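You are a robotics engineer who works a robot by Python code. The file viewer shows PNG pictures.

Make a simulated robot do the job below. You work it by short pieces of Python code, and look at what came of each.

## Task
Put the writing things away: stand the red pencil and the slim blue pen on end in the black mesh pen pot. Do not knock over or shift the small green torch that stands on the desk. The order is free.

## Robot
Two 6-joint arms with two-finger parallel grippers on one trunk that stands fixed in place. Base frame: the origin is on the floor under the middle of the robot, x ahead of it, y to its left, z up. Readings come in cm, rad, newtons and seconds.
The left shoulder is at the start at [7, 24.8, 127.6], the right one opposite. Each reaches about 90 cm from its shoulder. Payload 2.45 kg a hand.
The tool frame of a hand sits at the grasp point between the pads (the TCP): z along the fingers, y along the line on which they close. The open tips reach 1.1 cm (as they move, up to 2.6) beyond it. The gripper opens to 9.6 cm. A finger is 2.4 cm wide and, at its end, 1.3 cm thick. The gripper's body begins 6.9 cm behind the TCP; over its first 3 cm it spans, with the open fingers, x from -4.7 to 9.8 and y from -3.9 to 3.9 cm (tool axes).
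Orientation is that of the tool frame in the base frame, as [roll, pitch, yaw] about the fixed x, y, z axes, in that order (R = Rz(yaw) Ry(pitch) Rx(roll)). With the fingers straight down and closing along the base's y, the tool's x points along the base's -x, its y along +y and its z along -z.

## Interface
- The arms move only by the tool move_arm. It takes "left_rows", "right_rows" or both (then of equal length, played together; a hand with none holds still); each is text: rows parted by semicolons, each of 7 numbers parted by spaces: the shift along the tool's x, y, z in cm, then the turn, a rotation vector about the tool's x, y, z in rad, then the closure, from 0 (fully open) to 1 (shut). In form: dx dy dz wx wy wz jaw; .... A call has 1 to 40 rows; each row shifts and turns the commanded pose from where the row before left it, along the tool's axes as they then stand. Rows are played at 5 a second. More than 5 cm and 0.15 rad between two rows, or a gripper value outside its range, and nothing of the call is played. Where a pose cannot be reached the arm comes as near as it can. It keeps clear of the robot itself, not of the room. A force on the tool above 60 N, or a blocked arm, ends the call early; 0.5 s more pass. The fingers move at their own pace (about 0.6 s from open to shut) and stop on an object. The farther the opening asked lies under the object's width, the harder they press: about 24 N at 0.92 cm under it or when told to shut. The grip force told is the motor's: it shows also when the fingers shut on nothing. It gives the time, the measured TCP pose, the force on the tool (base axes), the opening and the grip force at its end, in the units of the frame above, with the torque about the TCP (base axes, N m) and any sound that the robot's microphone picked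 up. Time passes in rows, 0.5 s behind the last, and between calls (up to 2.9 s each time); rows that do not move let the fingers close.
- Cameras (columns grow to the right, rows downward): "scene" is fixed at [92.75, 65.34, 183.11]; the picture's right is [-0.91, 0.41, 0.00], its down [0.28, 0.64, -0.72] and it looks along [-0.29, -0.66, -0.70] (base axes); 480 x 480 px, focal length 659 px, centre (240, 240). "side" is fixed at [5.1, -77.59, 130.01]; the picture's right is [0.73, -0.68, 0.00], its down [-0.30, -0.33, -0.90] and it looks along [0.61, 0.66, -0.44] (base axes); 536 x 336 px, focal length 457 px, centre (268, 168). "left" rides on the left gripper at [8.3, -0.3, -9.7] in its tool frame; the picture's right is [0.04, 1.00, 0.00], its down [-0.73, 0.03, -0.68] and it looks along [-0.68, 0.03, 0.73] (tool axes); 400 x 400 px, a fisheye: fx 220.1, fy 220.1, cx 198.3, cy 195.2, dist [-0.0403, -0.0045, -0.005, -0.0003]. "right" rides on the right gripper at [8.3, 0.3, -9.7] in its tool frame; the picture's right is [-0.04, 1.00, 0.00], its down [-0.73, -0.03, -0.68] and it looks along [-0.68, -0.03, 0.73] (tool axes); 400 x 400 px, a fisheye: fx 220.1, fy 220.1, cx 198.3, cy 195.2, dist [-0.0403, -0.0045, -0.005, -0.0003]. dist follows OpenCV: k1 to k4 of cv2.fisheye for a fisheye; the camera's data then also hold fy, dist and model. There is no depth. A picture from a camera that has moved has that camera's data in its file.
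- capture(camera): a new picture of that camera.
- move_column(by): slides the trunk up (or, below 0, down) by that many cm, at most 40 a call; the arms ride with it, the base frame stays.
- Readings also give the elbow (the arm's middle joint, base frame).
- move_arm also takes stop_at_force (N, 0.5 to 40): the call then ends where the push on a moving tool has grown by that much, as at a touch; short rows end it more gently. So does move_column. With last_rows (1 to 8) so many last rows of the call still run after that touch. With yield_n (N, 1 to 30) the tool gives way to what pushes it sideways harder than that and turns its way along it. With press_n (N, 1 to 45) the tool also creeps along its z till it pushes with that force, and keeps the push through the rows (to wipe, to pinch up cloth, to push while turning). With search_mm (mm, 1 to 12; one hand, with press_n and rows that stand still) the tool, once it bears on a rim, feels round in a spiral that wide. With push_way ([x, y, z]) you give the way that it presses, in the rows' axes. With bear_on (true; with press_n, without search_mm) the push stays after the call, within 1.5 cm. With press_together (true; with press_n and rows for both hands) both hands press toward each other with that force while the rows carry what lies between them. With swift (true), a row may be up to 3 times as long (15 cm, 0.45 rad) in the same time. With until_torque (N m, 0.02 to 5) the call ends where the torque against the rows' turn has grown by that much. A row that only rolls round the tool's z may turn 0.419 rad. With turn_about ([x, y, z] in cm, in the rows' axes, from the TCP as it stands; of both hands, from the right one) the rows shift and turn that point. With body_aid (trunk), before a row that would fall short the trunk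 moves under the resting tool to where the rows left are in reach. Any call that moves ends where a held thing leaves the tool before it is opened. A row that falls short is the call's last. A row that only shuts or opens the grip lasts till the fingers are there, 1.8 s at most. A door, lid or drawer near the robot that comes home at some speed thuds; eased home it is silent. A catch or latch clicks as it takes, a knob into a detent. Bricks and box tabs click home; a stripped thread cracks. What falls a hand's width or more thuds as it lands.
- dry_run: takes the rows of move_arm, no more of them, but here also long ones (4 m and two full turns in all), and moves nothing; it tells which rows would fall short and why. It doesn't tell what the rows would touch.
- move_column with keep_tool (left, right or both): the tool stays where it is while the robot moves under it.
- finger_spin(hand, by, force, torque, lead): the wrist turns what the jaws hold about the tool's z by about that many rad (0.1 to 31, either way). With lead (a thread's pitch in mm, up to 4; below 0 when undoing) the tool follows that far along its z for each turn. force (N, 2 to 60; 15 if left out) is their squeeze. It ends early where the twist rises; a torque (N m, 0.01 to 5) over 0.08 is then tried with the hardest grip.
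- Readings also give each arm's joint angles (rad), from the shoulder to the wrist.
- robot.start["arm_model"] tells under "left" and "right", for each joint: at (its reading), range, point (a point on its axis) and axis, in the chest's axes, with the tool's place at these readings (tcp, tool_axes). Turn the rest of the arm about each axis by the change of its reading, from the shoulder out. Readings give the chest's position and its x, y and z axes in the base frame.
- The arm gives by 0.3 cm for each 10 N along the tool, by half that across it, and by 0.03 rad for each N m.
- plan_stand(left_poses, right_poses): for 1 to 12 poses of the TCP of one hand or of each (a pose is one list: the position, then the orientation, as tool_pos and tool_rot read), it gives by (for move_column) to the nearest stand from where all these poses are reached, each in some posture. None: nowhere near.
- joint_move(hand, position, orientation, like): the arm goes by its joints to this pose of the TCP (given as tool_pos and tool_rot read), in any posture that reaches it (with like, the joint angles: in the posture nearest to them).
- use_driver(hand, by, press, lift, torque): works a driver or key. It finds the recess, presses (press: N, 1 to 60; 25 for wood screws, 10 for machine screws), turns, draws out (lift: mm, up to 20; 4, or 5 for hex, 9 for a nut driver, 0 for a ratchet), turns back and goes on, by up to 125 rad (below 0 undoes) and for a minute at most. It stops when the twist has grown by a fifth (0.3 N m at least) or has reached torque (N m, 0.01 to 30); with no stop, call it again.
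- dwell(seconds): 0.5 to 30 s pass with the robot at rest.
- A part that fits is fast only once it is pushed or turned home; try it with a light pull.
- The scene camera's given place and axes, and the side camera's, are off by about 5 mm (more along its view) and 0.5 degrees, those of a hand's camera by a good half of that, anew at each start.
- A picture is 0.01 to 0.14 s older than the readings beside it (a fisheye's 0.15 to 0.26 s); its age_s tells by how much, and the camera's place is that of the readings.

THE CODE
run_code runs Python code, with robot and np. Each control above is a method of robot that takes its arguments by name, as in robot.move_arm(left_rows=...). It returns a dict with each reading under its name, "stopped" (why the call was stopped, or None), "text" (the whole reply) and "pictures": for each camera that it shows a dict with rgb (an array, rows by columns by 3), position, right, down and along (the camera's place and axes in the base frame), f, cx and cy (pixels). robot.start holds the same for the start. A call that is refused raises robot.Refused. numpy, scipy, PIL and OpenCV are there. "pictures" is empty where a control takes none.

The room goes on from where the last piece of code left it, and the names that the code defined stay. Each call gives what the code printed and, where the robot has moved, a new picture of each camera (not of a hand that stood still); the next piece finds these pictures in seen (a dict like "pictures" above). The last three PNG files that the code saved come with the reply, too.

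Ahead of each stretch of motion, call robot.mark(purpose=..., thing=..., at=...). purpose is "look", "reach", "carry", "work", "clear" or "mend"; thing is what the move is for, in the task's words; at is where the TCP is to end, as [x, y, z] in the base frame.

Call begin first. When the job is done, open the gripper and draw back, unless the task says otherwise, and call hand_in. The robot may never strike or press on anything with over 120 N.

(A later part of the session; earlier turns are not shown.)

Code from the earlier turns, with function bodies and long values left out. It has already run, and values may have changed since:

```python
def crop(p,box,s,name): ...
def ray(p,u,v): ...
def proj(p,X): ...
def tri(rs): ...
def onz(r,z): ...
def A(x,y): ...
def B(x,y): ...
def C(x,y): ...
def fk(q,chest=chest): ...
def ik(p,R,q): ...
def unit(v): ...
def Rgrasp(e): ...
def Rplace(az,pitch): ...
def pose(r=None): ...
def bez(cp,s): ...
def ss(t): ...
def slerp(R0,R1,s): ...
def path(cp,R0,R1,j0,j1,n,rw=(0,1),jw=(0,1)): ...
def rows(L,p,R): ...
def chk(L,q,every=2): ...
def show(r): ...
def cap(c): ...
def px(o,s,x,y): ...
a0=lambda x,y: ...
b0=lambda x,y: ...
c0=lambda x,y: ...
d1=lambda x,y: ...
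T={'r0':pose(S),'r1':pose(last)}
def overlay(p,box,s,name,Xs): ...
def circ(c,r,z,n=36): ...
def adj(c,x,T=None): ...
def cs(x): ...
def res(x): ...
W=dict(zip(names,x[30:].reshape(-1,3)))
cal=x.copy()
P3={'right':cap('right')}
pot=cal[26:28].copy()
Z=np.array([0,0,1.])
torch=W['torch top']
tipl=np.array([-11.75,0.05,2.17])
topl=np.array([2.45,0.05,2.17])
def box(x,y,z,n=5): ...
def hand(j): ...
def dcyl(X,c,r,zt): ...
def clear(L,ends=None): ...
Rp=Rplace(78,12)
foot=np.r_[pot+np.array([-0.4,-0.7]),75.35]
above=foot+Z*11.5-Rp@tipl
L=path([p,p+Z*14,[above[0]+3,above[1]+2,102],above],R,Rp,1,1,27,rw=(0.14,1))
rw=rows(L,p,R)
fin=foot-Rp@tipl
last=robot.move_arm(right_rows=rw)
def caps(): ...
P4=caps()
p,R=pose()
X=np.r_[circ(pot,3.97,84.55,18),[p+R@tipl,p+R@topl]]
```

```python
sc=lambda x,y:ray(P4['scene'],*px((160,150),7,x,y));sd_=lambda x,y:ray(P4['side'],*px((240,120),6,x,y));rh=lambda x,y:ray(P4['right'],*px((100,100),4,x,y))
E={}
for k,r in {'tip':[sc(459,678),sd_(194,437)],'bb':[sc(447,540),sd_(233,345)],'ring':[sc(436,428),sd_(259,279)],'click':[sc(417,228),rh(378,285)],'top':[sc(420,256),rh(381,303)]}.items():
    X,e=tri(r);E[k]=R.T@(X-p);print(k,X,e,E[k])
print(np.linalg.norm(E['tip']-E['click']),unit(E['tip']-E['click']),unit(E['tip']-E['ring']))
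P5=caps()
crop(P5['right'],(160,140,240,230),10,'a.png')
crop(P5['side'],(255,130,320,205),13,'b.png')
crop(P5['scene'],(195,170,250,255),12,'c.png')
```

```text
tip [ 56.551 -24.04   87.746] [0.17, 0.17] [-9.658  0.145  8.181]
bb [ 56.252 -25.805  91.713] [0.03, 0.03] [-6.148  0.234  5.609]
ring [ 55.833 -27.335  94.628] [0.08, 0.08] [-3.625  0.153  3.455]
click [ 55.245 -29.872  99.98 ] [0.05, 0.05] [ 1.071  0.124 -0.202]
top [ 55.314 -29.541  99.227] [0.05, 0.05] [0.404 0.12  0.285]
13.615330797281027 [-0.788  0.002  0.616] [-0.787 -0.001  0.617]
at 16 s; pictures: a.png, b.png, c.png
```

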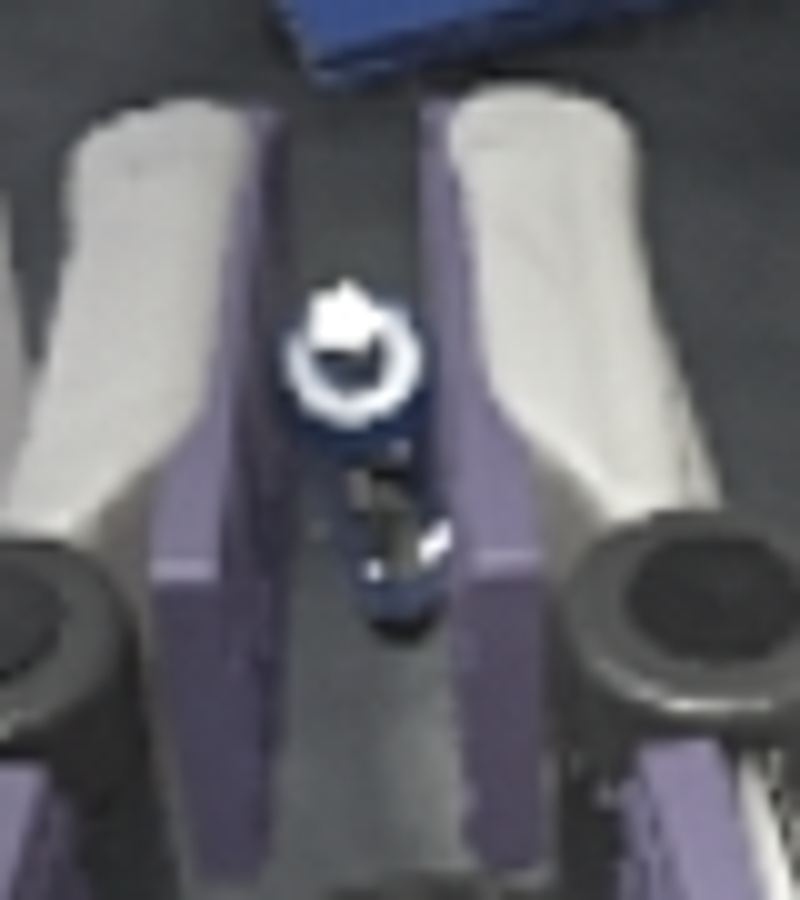

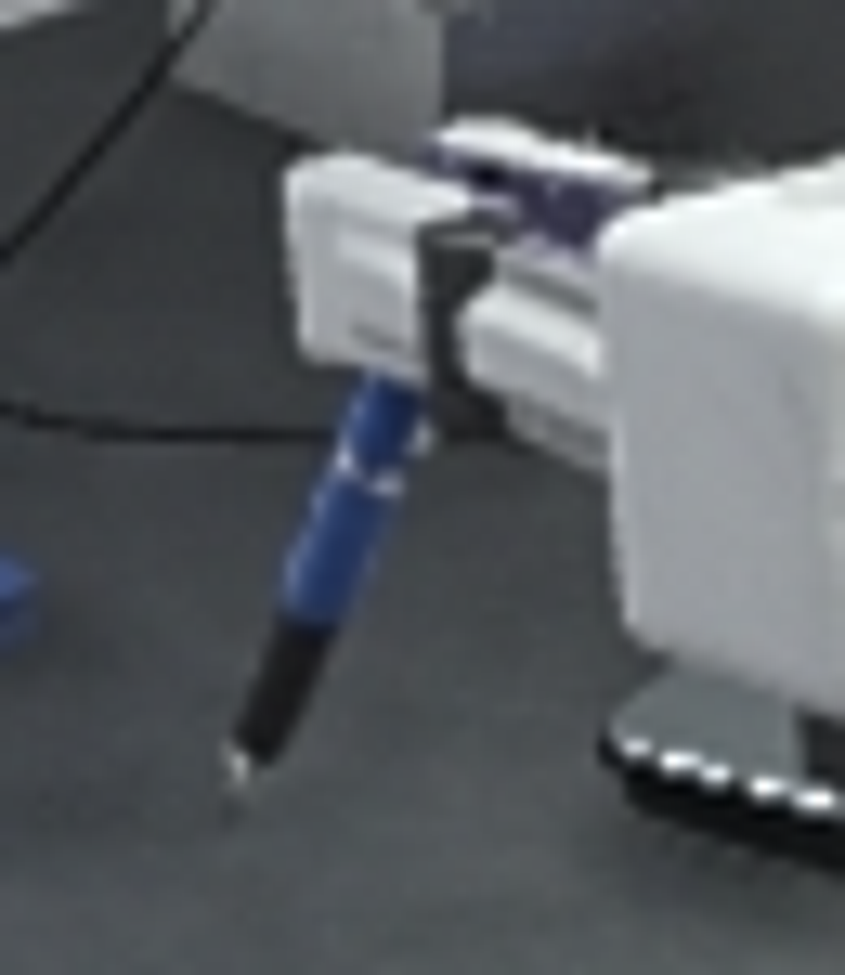

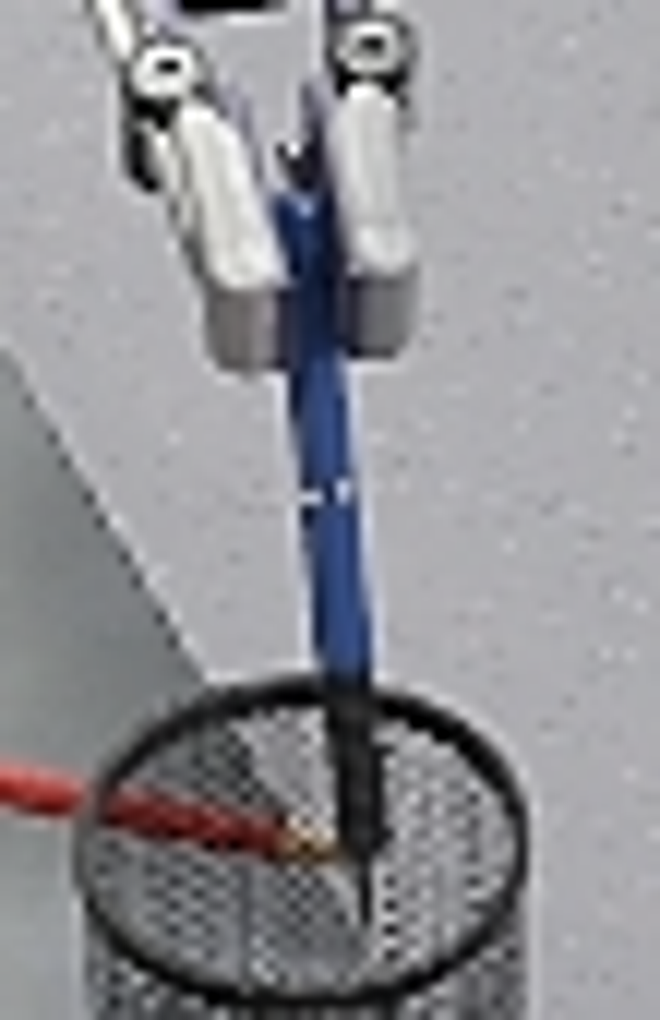

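```python
tipl=np.array([-10.05,0.15,8.55]);topl=E['click']
Rp=Rplace(78,48)
p,R=pose();t0=p+R@tipl
Lt=path([t0,[foot[0],foot[1],89],[foot[0],foot[1],88.5],[foot[0],foot[1],86],foot+Z*1.6],R,Rp,1,1,17,rw=(0,.65))
L=[(a-Q@tipl,Q,j) for a,Q,j in Lt]
clear(L,(tipl,topl))
rw=rows(L,p,R);print(robot.dry_run(right_rows=rw)['text'],foot-Rp@tipl)
```

```text
0 [ 55.1 -30.   99. ] hand pot 12.0 torch 18.4 z 96.0 | obj pot 3.0 torch 20.0 foot [ 56.6 -24.   87.4] [ 1.81  0.59  0.    1.44  1.11 -1.36  0.36] 0.0
 1 [ 55.1 -30.2  99.5] hand pot 12.8 torch 19.0 z 96.7 | obj pot 2.9 torch 19.7 foot [ 56.4 -24.7  87.5] [ 1.84  0.6   0.    1.47  1.08 -1.31  0.37] 0.0
 2 [ 55.  -30.5 100. ] hand pot 13.3 torch 19.8 z 97.7 | obj pot 3.0 torch 19.3 foot [ 56.2 -25.7  87.8] [ 1.89  0.61  0.    1.5   1.03 -1.23  0.4 ] 0.0
 3 [ 55.  -30.6 100.6] hand pot 13.7 torch 20.7 z 98.4 | obj pot 3.2 torch 18.8 foot [ 56.  -26.7  88. ] [ 1.95  0.62  0.    1.54  0.98 -1.14  0.44] 0.0
 4 [ 55.1 -30.6 101. ] hand pot 14.0 torch 21.6 z 98.7 | obj pot 3.4 torch 18.4 foot [ 55.8 -27.8  88.1] [ 2.01  0.62  0.    1.58  0.92 -1.05  0.49] 0.0
 5 [ 55.1 -30.4 101.2] hand pot 14.1 torch 22.4 z 98.8 | obj pot 3.4 torch 18.0 foot [ 55.7 -28.6  88.1] [ 2.05  0.61  0.    1.61  0.87 -0.95  0.54] 0.0
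 6 [ 55.2 -30.  101.1] hand pot 13.9 torch 22.5 z 98.6 | obj pot 3.2 torch 17.7 foot [ 55.5 -29.3  88. ] [ 2.09  0.58  0.    1.64  0.84 -0.87  0.58] 0.0
 7 [ 55.3 -29.5 100.7] hand pot 13.4 torch 22.2 z 98.1 | obj pot 2.8 torch 17.4 foot [ 55.4 -29.8  87.5] [ 2.1   0.55  0.    1.66  0.81 -0.8   0.62] 0.0
 8 [ 55.4 -29.  100. ] hand pot 12.5 torch 21.7 z 97.3 | obj pot 2.1 torch 17.1 foot [ 55.4 -30.1  86.8] [ 2.1   0.52  0.    1.67  0.81 -0.75  0.64] 0.0
 9 [ 55.5 -28.7  98.9] hand pot 11.4 torch 21.1 z 96.2 | obj pot 1.0 torch 16.8 foot [ 55.4 -30.2  85.8] [ 2.09  0.49  0.    1.68  0.82 -0.71  0.64] 0.0
10 [ 55.6 -28.6  97.6] hand pot 10.1 torch 20.2 z 94.8 | obj pot 0.0 torch 16.6 foot [ 55.3 -30.3  84.5] [ 2.06  0.47  0.    1.66  0.85 -0.7   0.62] 0.0
11 [ 55.6 -28.6  96. ] hand pot 8.5 torch 19.3 z 93.3 | obj pot 0.0 torch 16.4 foot [ 55.3 -30.3  82.9] [ 2.02  0.46  0.    1.64  0.88 -0.7   0.58] 0.0
12 [ 55.5 -28.6  94.4] hand pot 6.9 torch 18.4 z 91.6 | obj pot 0.0 torch 16.4 foot [ 55.3 -30.3  81.3] [ 1.97  0.46  0.    1.62  0.92 -0.71  0.54] 0.0
13 [ 55.5 -28.6  92.8] hand pot 5.3 torch 17.3 z 90.0 | obj pot 0.0 torch 16.4 foot [ 55.3 -30.3  79.7] [ 1.93  0.45  0.    1.59  0.95 -0.72  0.51] 0.0
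14 [ 55.5 -28.6  91.4] hand pot 3.9 torch 16.3 z 88.6 | obj pot 0.0 torch 16.4 foot [ 55.3 -30.3  78.3] [ 1.89  0.44  0.    1.57  0.98 -0.72  0.48] 0.0
15 [ 55.5 -28.6  90.4] hand pot 2.9 torch 15.6 z 87.7 | obj pot 0.0 torch 16.4 foot [ 55.3 -30.3  77.3] [ 1.86  0.43  0.    1.55  1.   -0.73  0.47] 0.0
16 [ 55.5 -28.6  90. ] hand pot 2.5 torch 15.4 z 87.3 | obj pot 0.0 torch 16.4 foot [ 55.3 -30.3  76.9] [ 1.85  0.43  0.    1.54  1.01 -0.73  0.46] 0.0
rows 17 max step [1.651 0.085]
every row is in reach [ 55.549 -28.596  88.429]
at 16 s; pictures: scene, side
```

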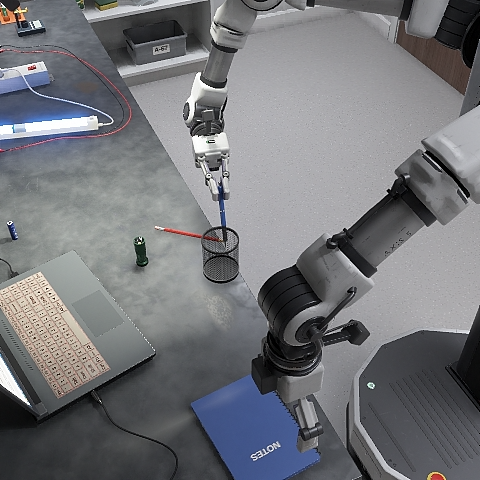

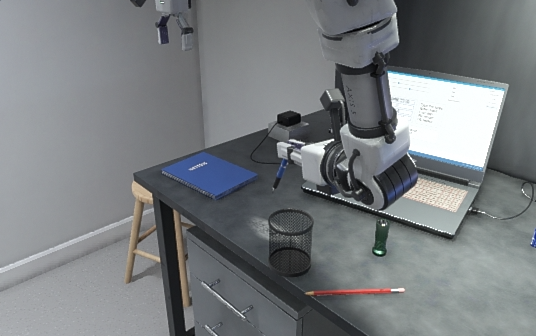

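```python
robot.mark(purpose="carry",thing="slim blue pen",at=[float(v) for v in foot-Rp@tipl])
last=robot.move_arm(right_rows=rw);show(last)
P4=caps();p,R=pose();print(p+R@tipl)
X=np.r_[circ(pot,3.97,84.55,18),[p+R@tipl,p+R@topl]]
overlay(P4['right'],(100,100,300,320),4,'a.png',X)
overlay(P4['side'],(250,170,350,285),8,'b.png',X)
overlay(P4['scene'],(180,200,260,295),9,'c.png',X)
```

```text
stopped None
time 19.7
right_tool_pos [55.59, -28.67, 89.92]
right_tool_rot [3.141, -0.736, 1.366]
right_contact_force [0.2, 0.3, -0.2]
right_wrist_torque [0.0, 0.03, 0.0]
right_gripper_width 0.98
right_gripper_force 19.5
right_joint angles [1.866, 0.436, 0.0, 1.567, 1.007, -0.723, 0.442]
chest position [0.56, -0.17, 127.63]
[ 55.394 -30.375  76.836]
at 20 s; pictures: scene, right, side, a.png, b.png, c.png
```

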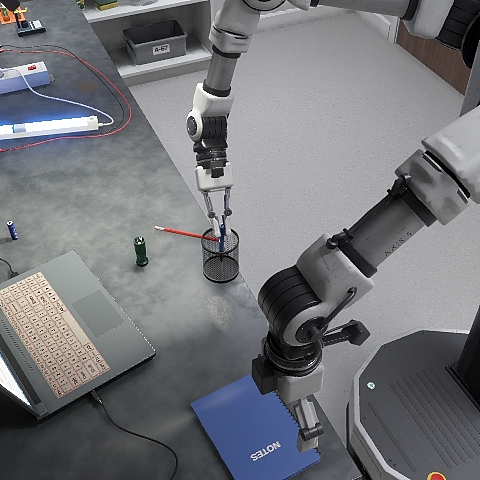

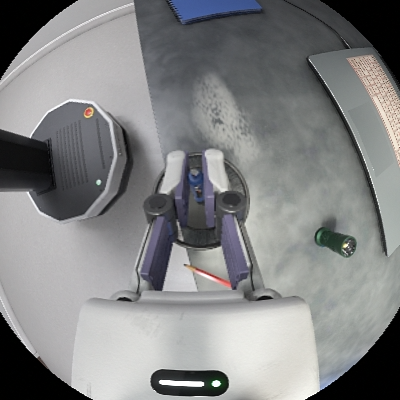

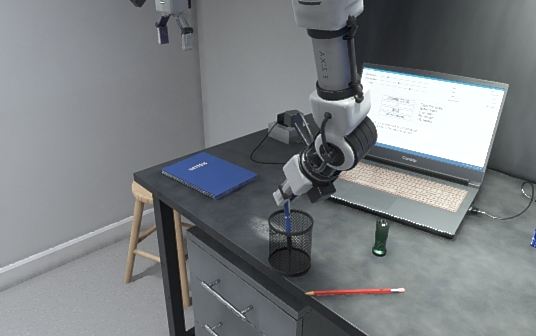

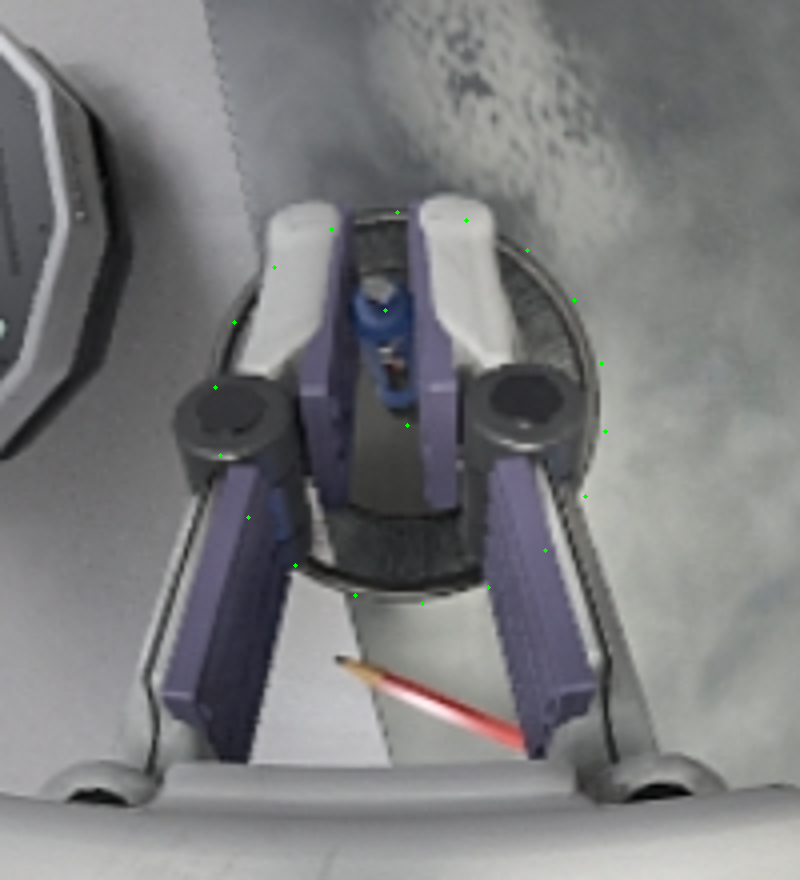

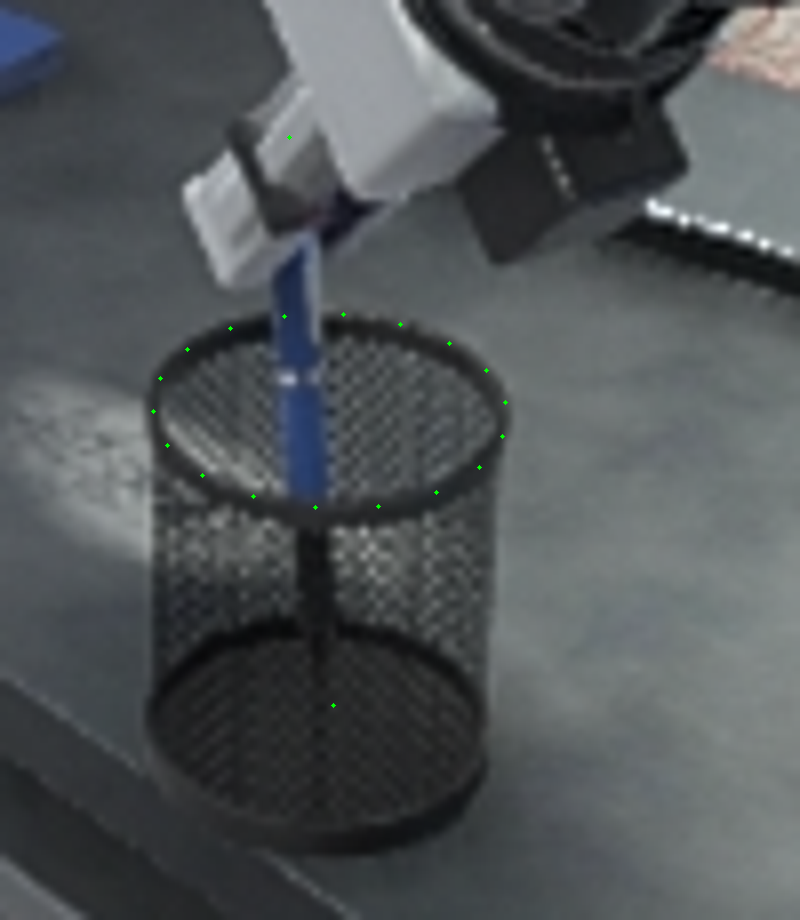

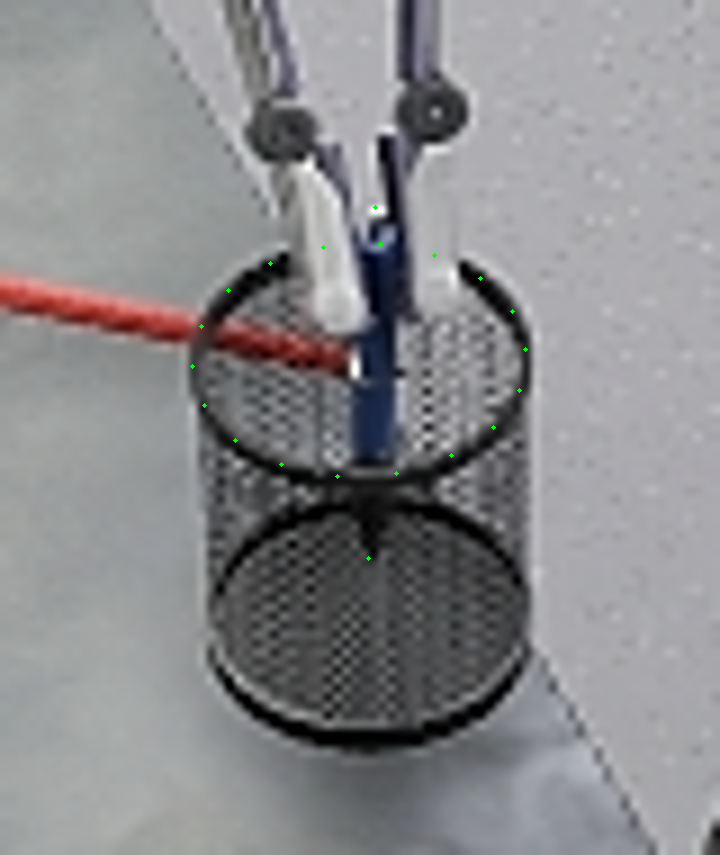

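```python
p,R=pose()
L=[(p-Z*d,R,1) for d in (0.3,0.6,0.9,1.1,1.25,1.4,1.5)]
last=robot.move_arm(right_rows=rows(L,p,R),stop_at_force=2.5);show(last)
p,R=pose();print(p+R@tipl)
if (p+R@tipl)[2]<76.1:
    robot.mark(purpose="clear",thing="slim blue pen",at=[float(v) for v in p])
    last=robot.move_arm(right_rows='0 0 0 0 0 0 0.84; 0 0 0 0 0 0 0.72');show(last)
P4=caps()
crop(P4['right'],(100,80,300,300),4,'a.png')
crop(P4['side'],(250,170,350,285),8,'b.png')
crop(P4['scene'],(180,200,260,295),9,'c.png')
```

```text
rows 7 max step [0.3 0. ]
stopped None
time 21.6
right_tool_pos [55.72, -28.62, 88.36]
right_tool_rot [-3.141, -0.734, 1.364]
right_contact_force [-0.4, 0.3, -0.3]
right_wrist_torque [-0.02, -0.01, 0.03]
right_gripper_width 0.98
right_gripper_force 19.4
right_joint angles [1.826, 0.426, 0.0, 1.538, 1.035, -0.733, 0.421]
chest position [0.56, -0.17, 127.63]
[ 55.506 -30.348  75.28 ]
stopped None
time 22.6
right_tool_pos [55.7, -28.66, 88.33]
right_tool_rot [-3.139, -0.736, 1.363]
right_contact_force [0.2, -0.3, 0.2]
right_wrist_torque [-0.01, -0.01, -0.02]
right_gripper_width 2.64
right_gripper_force 0.1
right_joint angles [1.824, 0.426, 0.0, 1.534, 1.03, -0.737, 0.426]
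chest position [0.56, -0.17, 127.63]
at 23 s; pictures: scene, right, side, a.png, b.png, c.png
```

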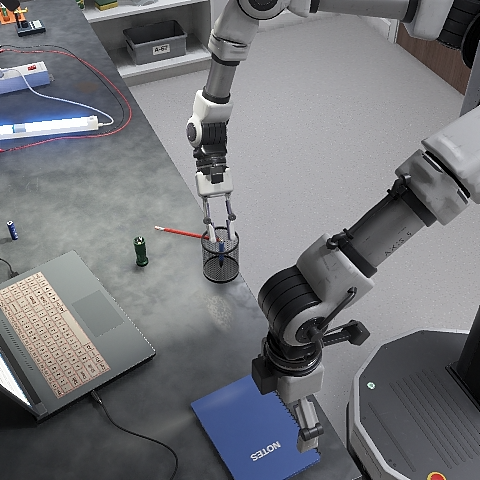

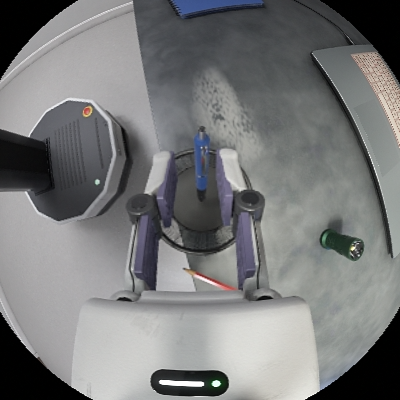

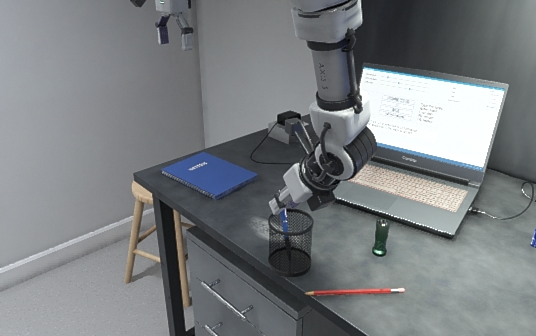

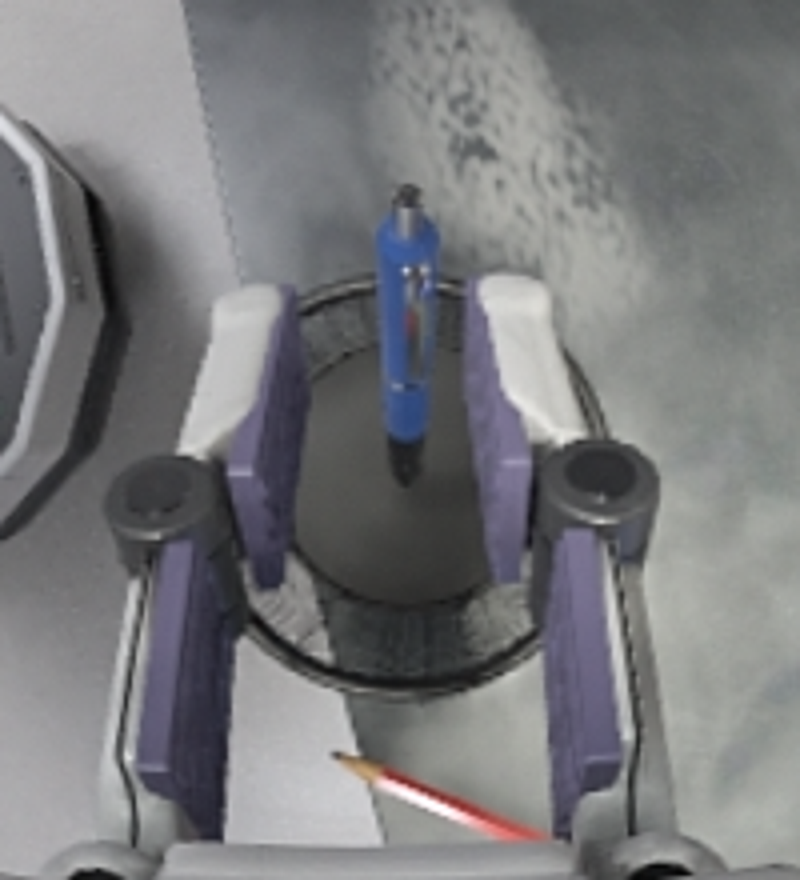

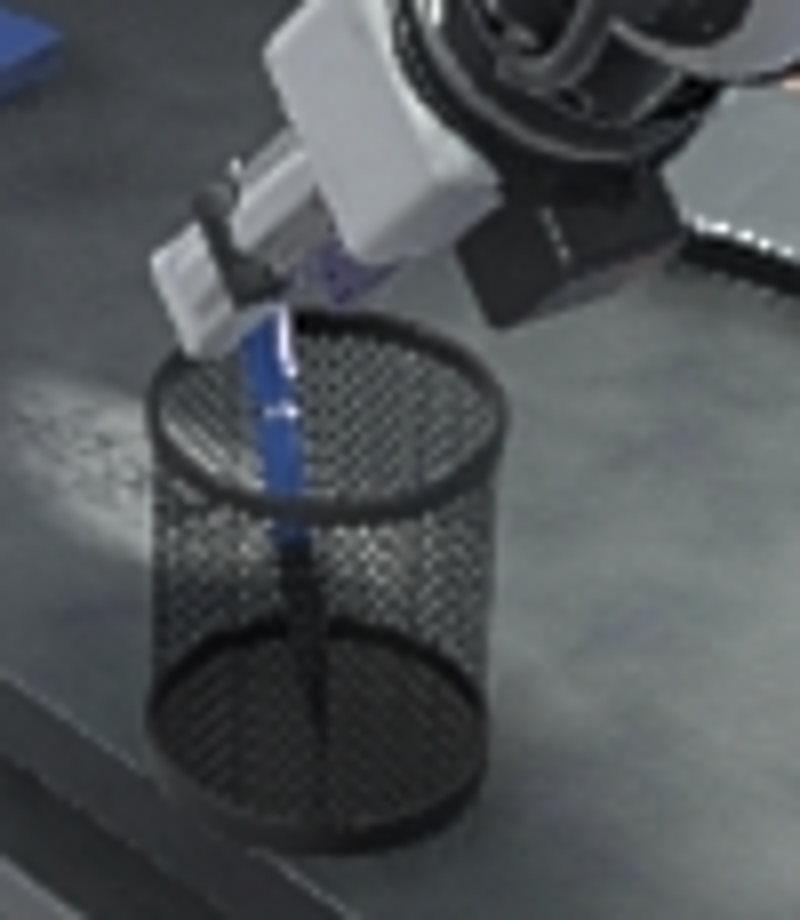

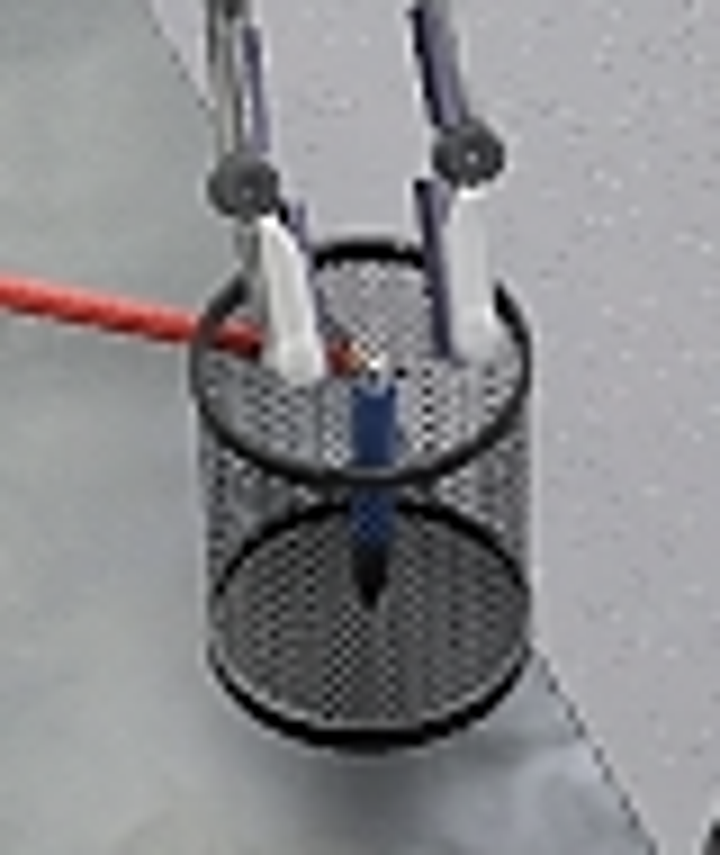

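```python
p,R=pose()
print(onz(ray(P4['right'],*px((100,80),4,331,753)),75.45),onz(ray(P4['right'],*px((100,80),4,378,776)),75.45),onz(ray(P4['right'],*px((100,80),4,500,831)),75.45))
epc=W['pencil eraser']-W['pencil tip'];epc[2]=0;epc=unit(epc)
Rg=Rgrasp(epc);g=W['pencil tip']+5.2*epc;print(g)
pre=np.array([g[0],g[1],82.5])
L=path([p,p+np.array([-.6,-3,6]),[g[0]-.5,g[1]-1,96],[g[0],g[1],89],pre],R,Rg,.72,.72,22,rw=(0.05,.8))
clear(L)
rw=rows(L,p,R);print(robot.dry_run(right_rows=rw)['text'])
```

```text
[ 51.247 -37.22   75.45 ] [ 52.44 -38.26  75.45] [ 55.621 -41.001  75.45 ]
[ 55.318 -40.752  75.405]
 0 [ 55.7 -28.7  88.5] hand pot 1.0 torch 14.3 z 85.7 [ 1.81  0.42  0.    1.5   1.02 -0.75  0.45] 0.0
 1 [ 55.6 -29.   88.9] hand pot 1.4 torch 14.5 z 86.1 [ 1.82  0.42  0.    1.51  1.   -0.75  0.45] 0.0
 2 [ 55.6 -29.4  89.5] hand pot 1.9 torch 14.7 z 86.7 [ 1.84  0.43  0.    1.51  0.95 -0.74  0.47] 0.0
 3 [ 55.5 -30.   90.2] hand pot 2.6 torch 14.9 z 87.4 [ 1.87  0.44  0.    1.52  0.87 -0.72  0.49] 0.0
 4 [ 55.4 -30.8  91. ] hand pot 3.3 torch 15.1 z 88.1 [ 1.9   0.44  0.    1.52  0.78 -0.71  0.51] 0.0
 5 [ 55.3 -31.9  91.8] hand pot 4.0 torch 15.1 z 88.8 [ 1.92  0.45  0.    1.52  0.66 -0.69  0.54] 0.0
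 6 [ 55.3 -33.1  92.4] hand pot 4.6 torch 15.0 z 89.3 [ 1.95  0.46  0.    1.52  0.54 -0.68  0.56] 0.0
 7 [ 55.2 -34.4  92.8] hand pot 5.2 torch 14.9 z 89.7 [ 1.97  0.46  0.    1.51  0.42 -0.67  0.58] 0.0
 8 [ 55.1 -35.7  93. ] hand pot 5.8 torch 14.7 z 89.9 [ 1.99  0.46  0.    1.51  0.3  -0.65  0.58] 0.0
 9 [ 55.1 -37.   92.9] hand pot 6.1 torch 14.4 z 89.8 [ 1.99  0.46  0.    1.5   0.19 -0.63  0.58] 0.0
10 [ 55.1 -38.1  92.5] hand pot 6.0 torch 14.0 z 89.5 [ 1.99  0.45  0.    1.5   0.09 -0.6   0.58] 0.0
11 [ 55.1 -39.   91.8] hand pot 5.5 torch 13.6 z 88.8 [ 1.98  0.44  0.    1.5  -0.   -0.56  0.58] 0.0
12 [ 55.1 -39.7  90.8] hand pot 4.9 torch 13.1 z 88.0 [ 1.97  0.43  0.    1.5  -0.09 -0.52  0.58] 0.0
13 [ 55.2 -40.2  89.7] hand pot 4.4 torch 12.5 z 86.9 [ 1.94  0.41  0.    1.5  -0.16 -0.47  0.58] 0.0
14 [ 55.2 -40.5  88.4] hand pot 4.1 torch 12.1 z 85.7 [ 1.92  0.4   0.    1.5  -0.22 -0.43  0.59] 0.0
15 [ 55.2 -40.7  87.1] hand pot 4.1 torch 11.8 z 84.5 [ 1.89  0.38  0.    1.49 -0.26 -0.4   0.6 ] 0.0
16 [ 55.3 -40.8  85.9] hand pot 4.0 torch 11.6 z 83.3 [ 1.85  0.37  0.    1.48 -0.28 -0.37  0.6 ] 0.0
17 [ 55.3 -40.8  84.8] hand pot 3.5 torch 11.3 z 82.2 [ 1.82  0.37  0.    1.46 -0.26 -0.36  0.58] 0.0
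18 [ 55.3 -40.8  83.8] hand pot 3.4 torch 11.0 z 81.2 [ 1.8   0.36  0.    1.44 -0.23 -0.36  0.56] 0.0
19 [ 55.3 -40.8  83.1] hand pot 3.4 torch 10.9 z 80.5 [ 1.78  0.36  0.    1.42 -0.21 -0.35  0.54] 0.0
20 [ 55.3 -40.8  82.7] hand pot 3.4 torch 10.8 z 80.1 [ 1.77  0.36  0.    1.41 -0.2  -0.35  0.53] 0.0
21 [ 55.3 -40.8  82.5] hand pot 3.4 torch 10.8 z 79.9 [ 1.76  0.35  0.    1.41 -0.2  -0.35  0.53] 0.0
rows 22 max step [1.386 0.117]
every row is in reach
at 23 s; pictures: scene, side
```

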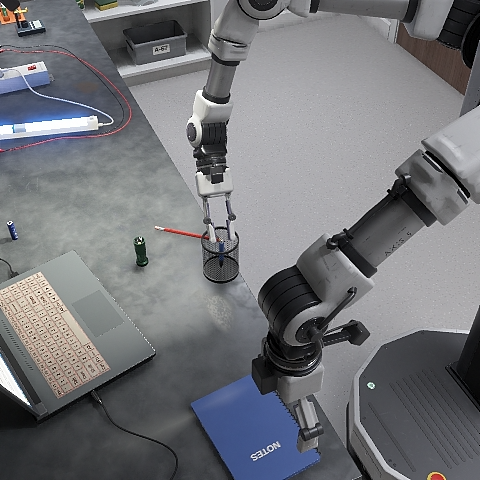

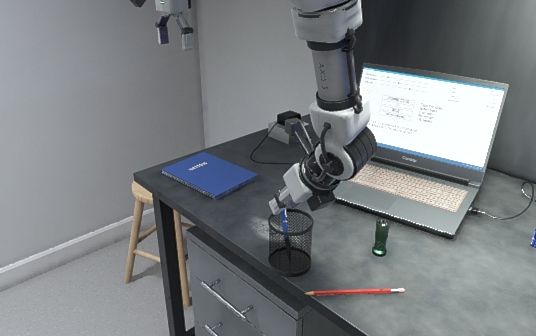

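```python
pre=np.array([g[0],g[1],79.5])
L=path([p,p+np.array([-.6,-3,6]),[g[0]-.5,g[1]-1,96.5],[g[0],g[1],89.5],pre],R,Rg,.72,.72,23,rw=(0.05,.75))
rw=rows(L,p,R)
robot.mark(purpose="reach",thing="red pencil",at=[float(g[0]),float(g[1]),77.75])
last=robot.move_arm(right_rows=rw);show(last)
P4=caps();p,R=pose()
X=np.array([W[k] for k in W if k.startswith('pencil')])
overlay(P4['right'],(100,60,300,280),5,'a.png',X)
overlay(P4['side'],(250,190,420,320),6,'b.png',X)
```

```text
rows 23 max step [1.616 0.12 ]
stopped None
time 27.7
right_tool_pos [55.23, -40.83, 79.72]
right_tool_rot [-3.137, -0.001, 2.445]
right_contact_force [-0.7, 0.1, -0.3]
right_wrist_torque [0.02, 0.0, -0.01]
right_gripper_width 2.64
right_gripper_force 0.0
right_joint angles [1.705, 0.347, 0.0, 1.382, -0.154, -0.316, 0.499]
chest position [0.56, -0.16, 127.63]
at 28 s; pictures: scene, right, side, a.png, b.png
```

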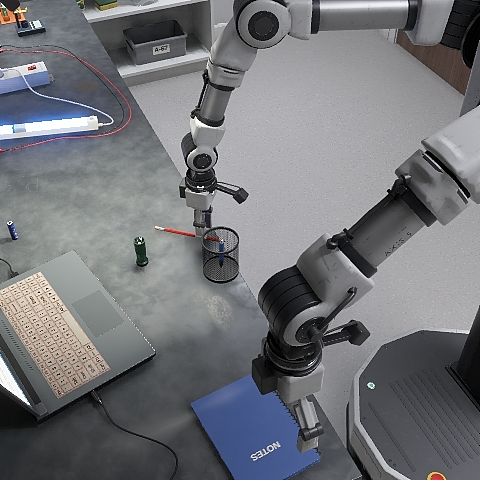

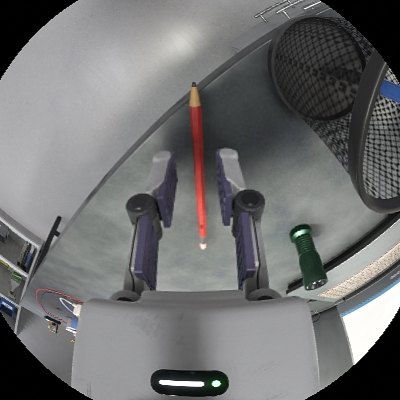

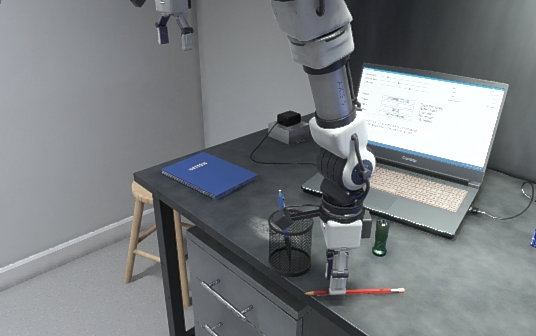

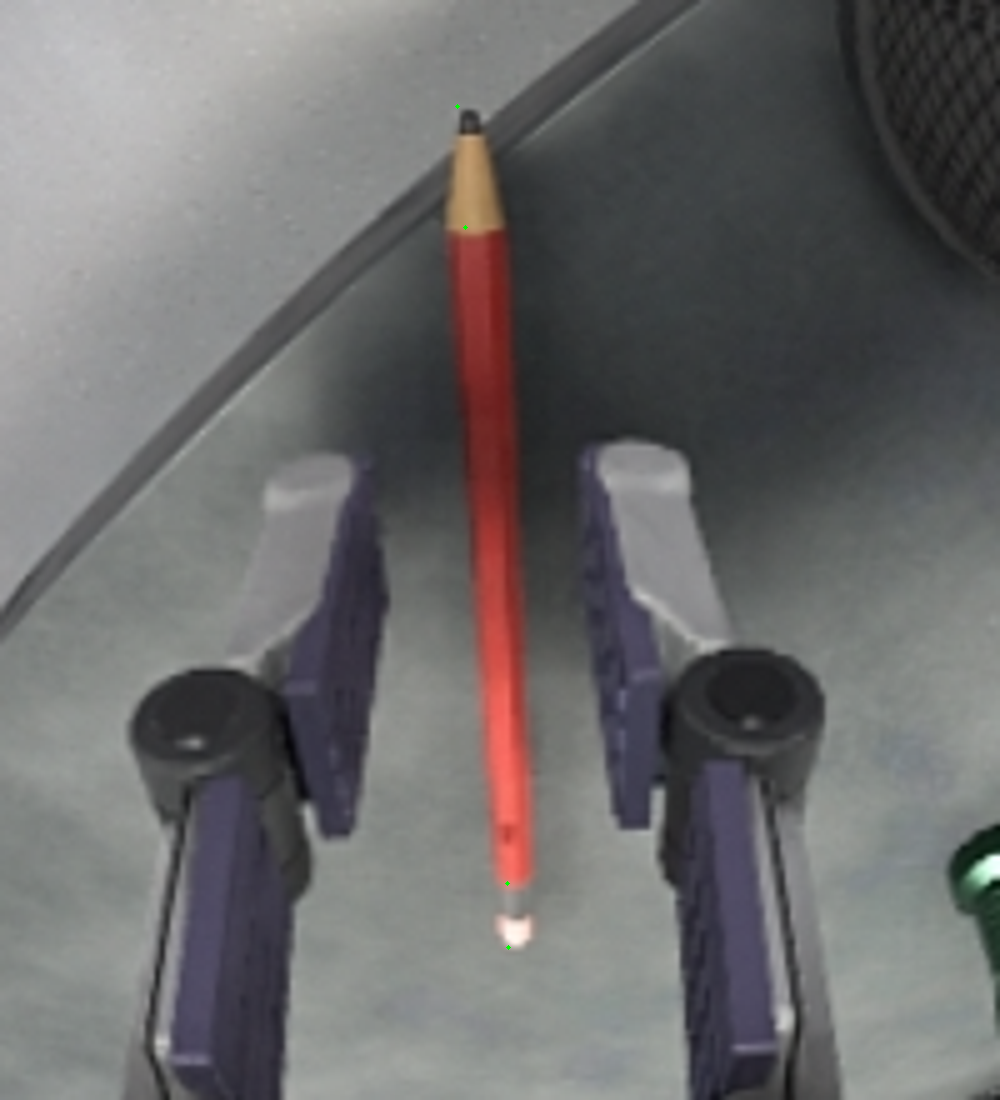

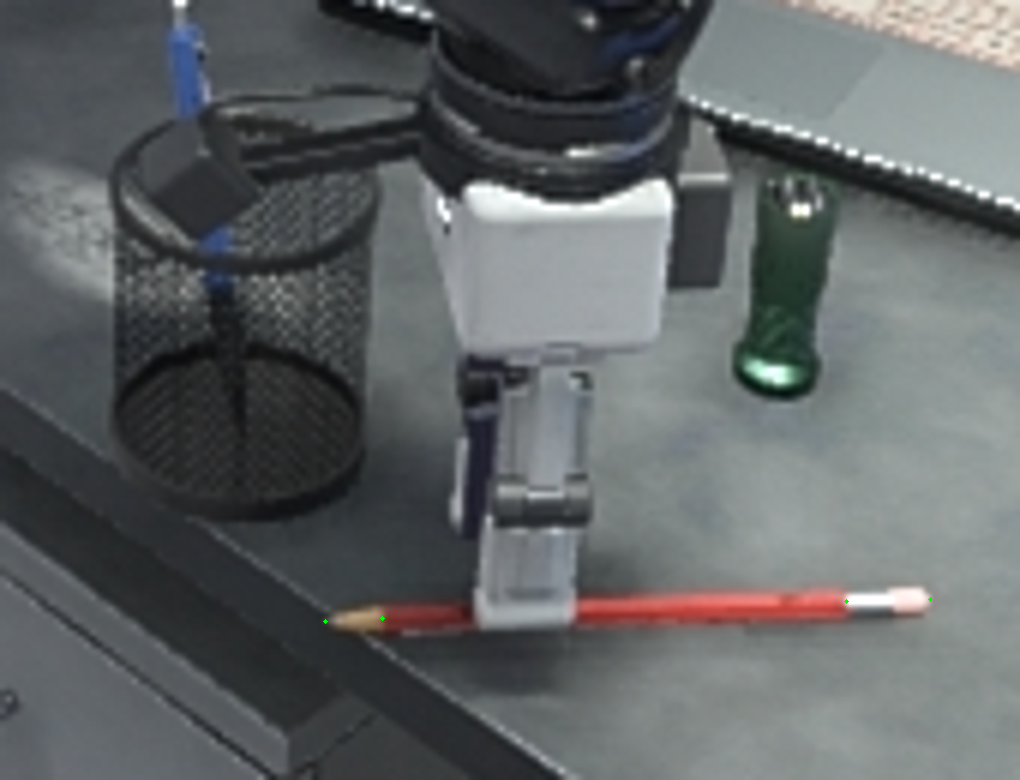

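```python
a=onz(ray(P4['right'],*px((100,60),5,469,110)),75.47);b=onz(ray(P4['right'],*px((100,60),5,516,942)),75.47)
print(R.T@(a-p),R.T@(b-p))
gg=a+unit(b-a)*5.15
tg=np.array([gg[0],gg[1],77.72])
L=[(p+(tg-p)*np.array([min(1,s*1.6),min(1,s*1.6),s]),R,.72) for s in (.2,.45,.68,.85,.95,1)]
last=robot.move_arm(right_rows=rows(L,p,R),stop_at_force=3);show(last)
crop(cap('right'),(100,60,300,280),5,'a.png')
```

```text
[5.146 0.262 4.254] [-12.135   0.338   4.236]
rows 6 max step [0.511 0.   ]
stopped stopped in row 6 (right hand): the force on the tool changed by as much as was asked; the commanded pose now lies on the row's line, as far along as the tool got
time 29.7
right_tool_pos [55.47, -40.61, 77.63]
right_tool_rot [-3.139, -0.001, 2.445]
right_contact_force [-0.1, -1.5, 1.0]
right_wrist_torque [-0.02, 0.04, 0.01]
right_gripper_width 2.64
right_gripper_force 0.0
right_joint angles [1.646, 0.328, 0.0, 1.318, -0.08, -0.319, 0.445]
chest position [0.55, -0.15, 127.62]
at 30 s; pictures: scene, right, side, a.png
```

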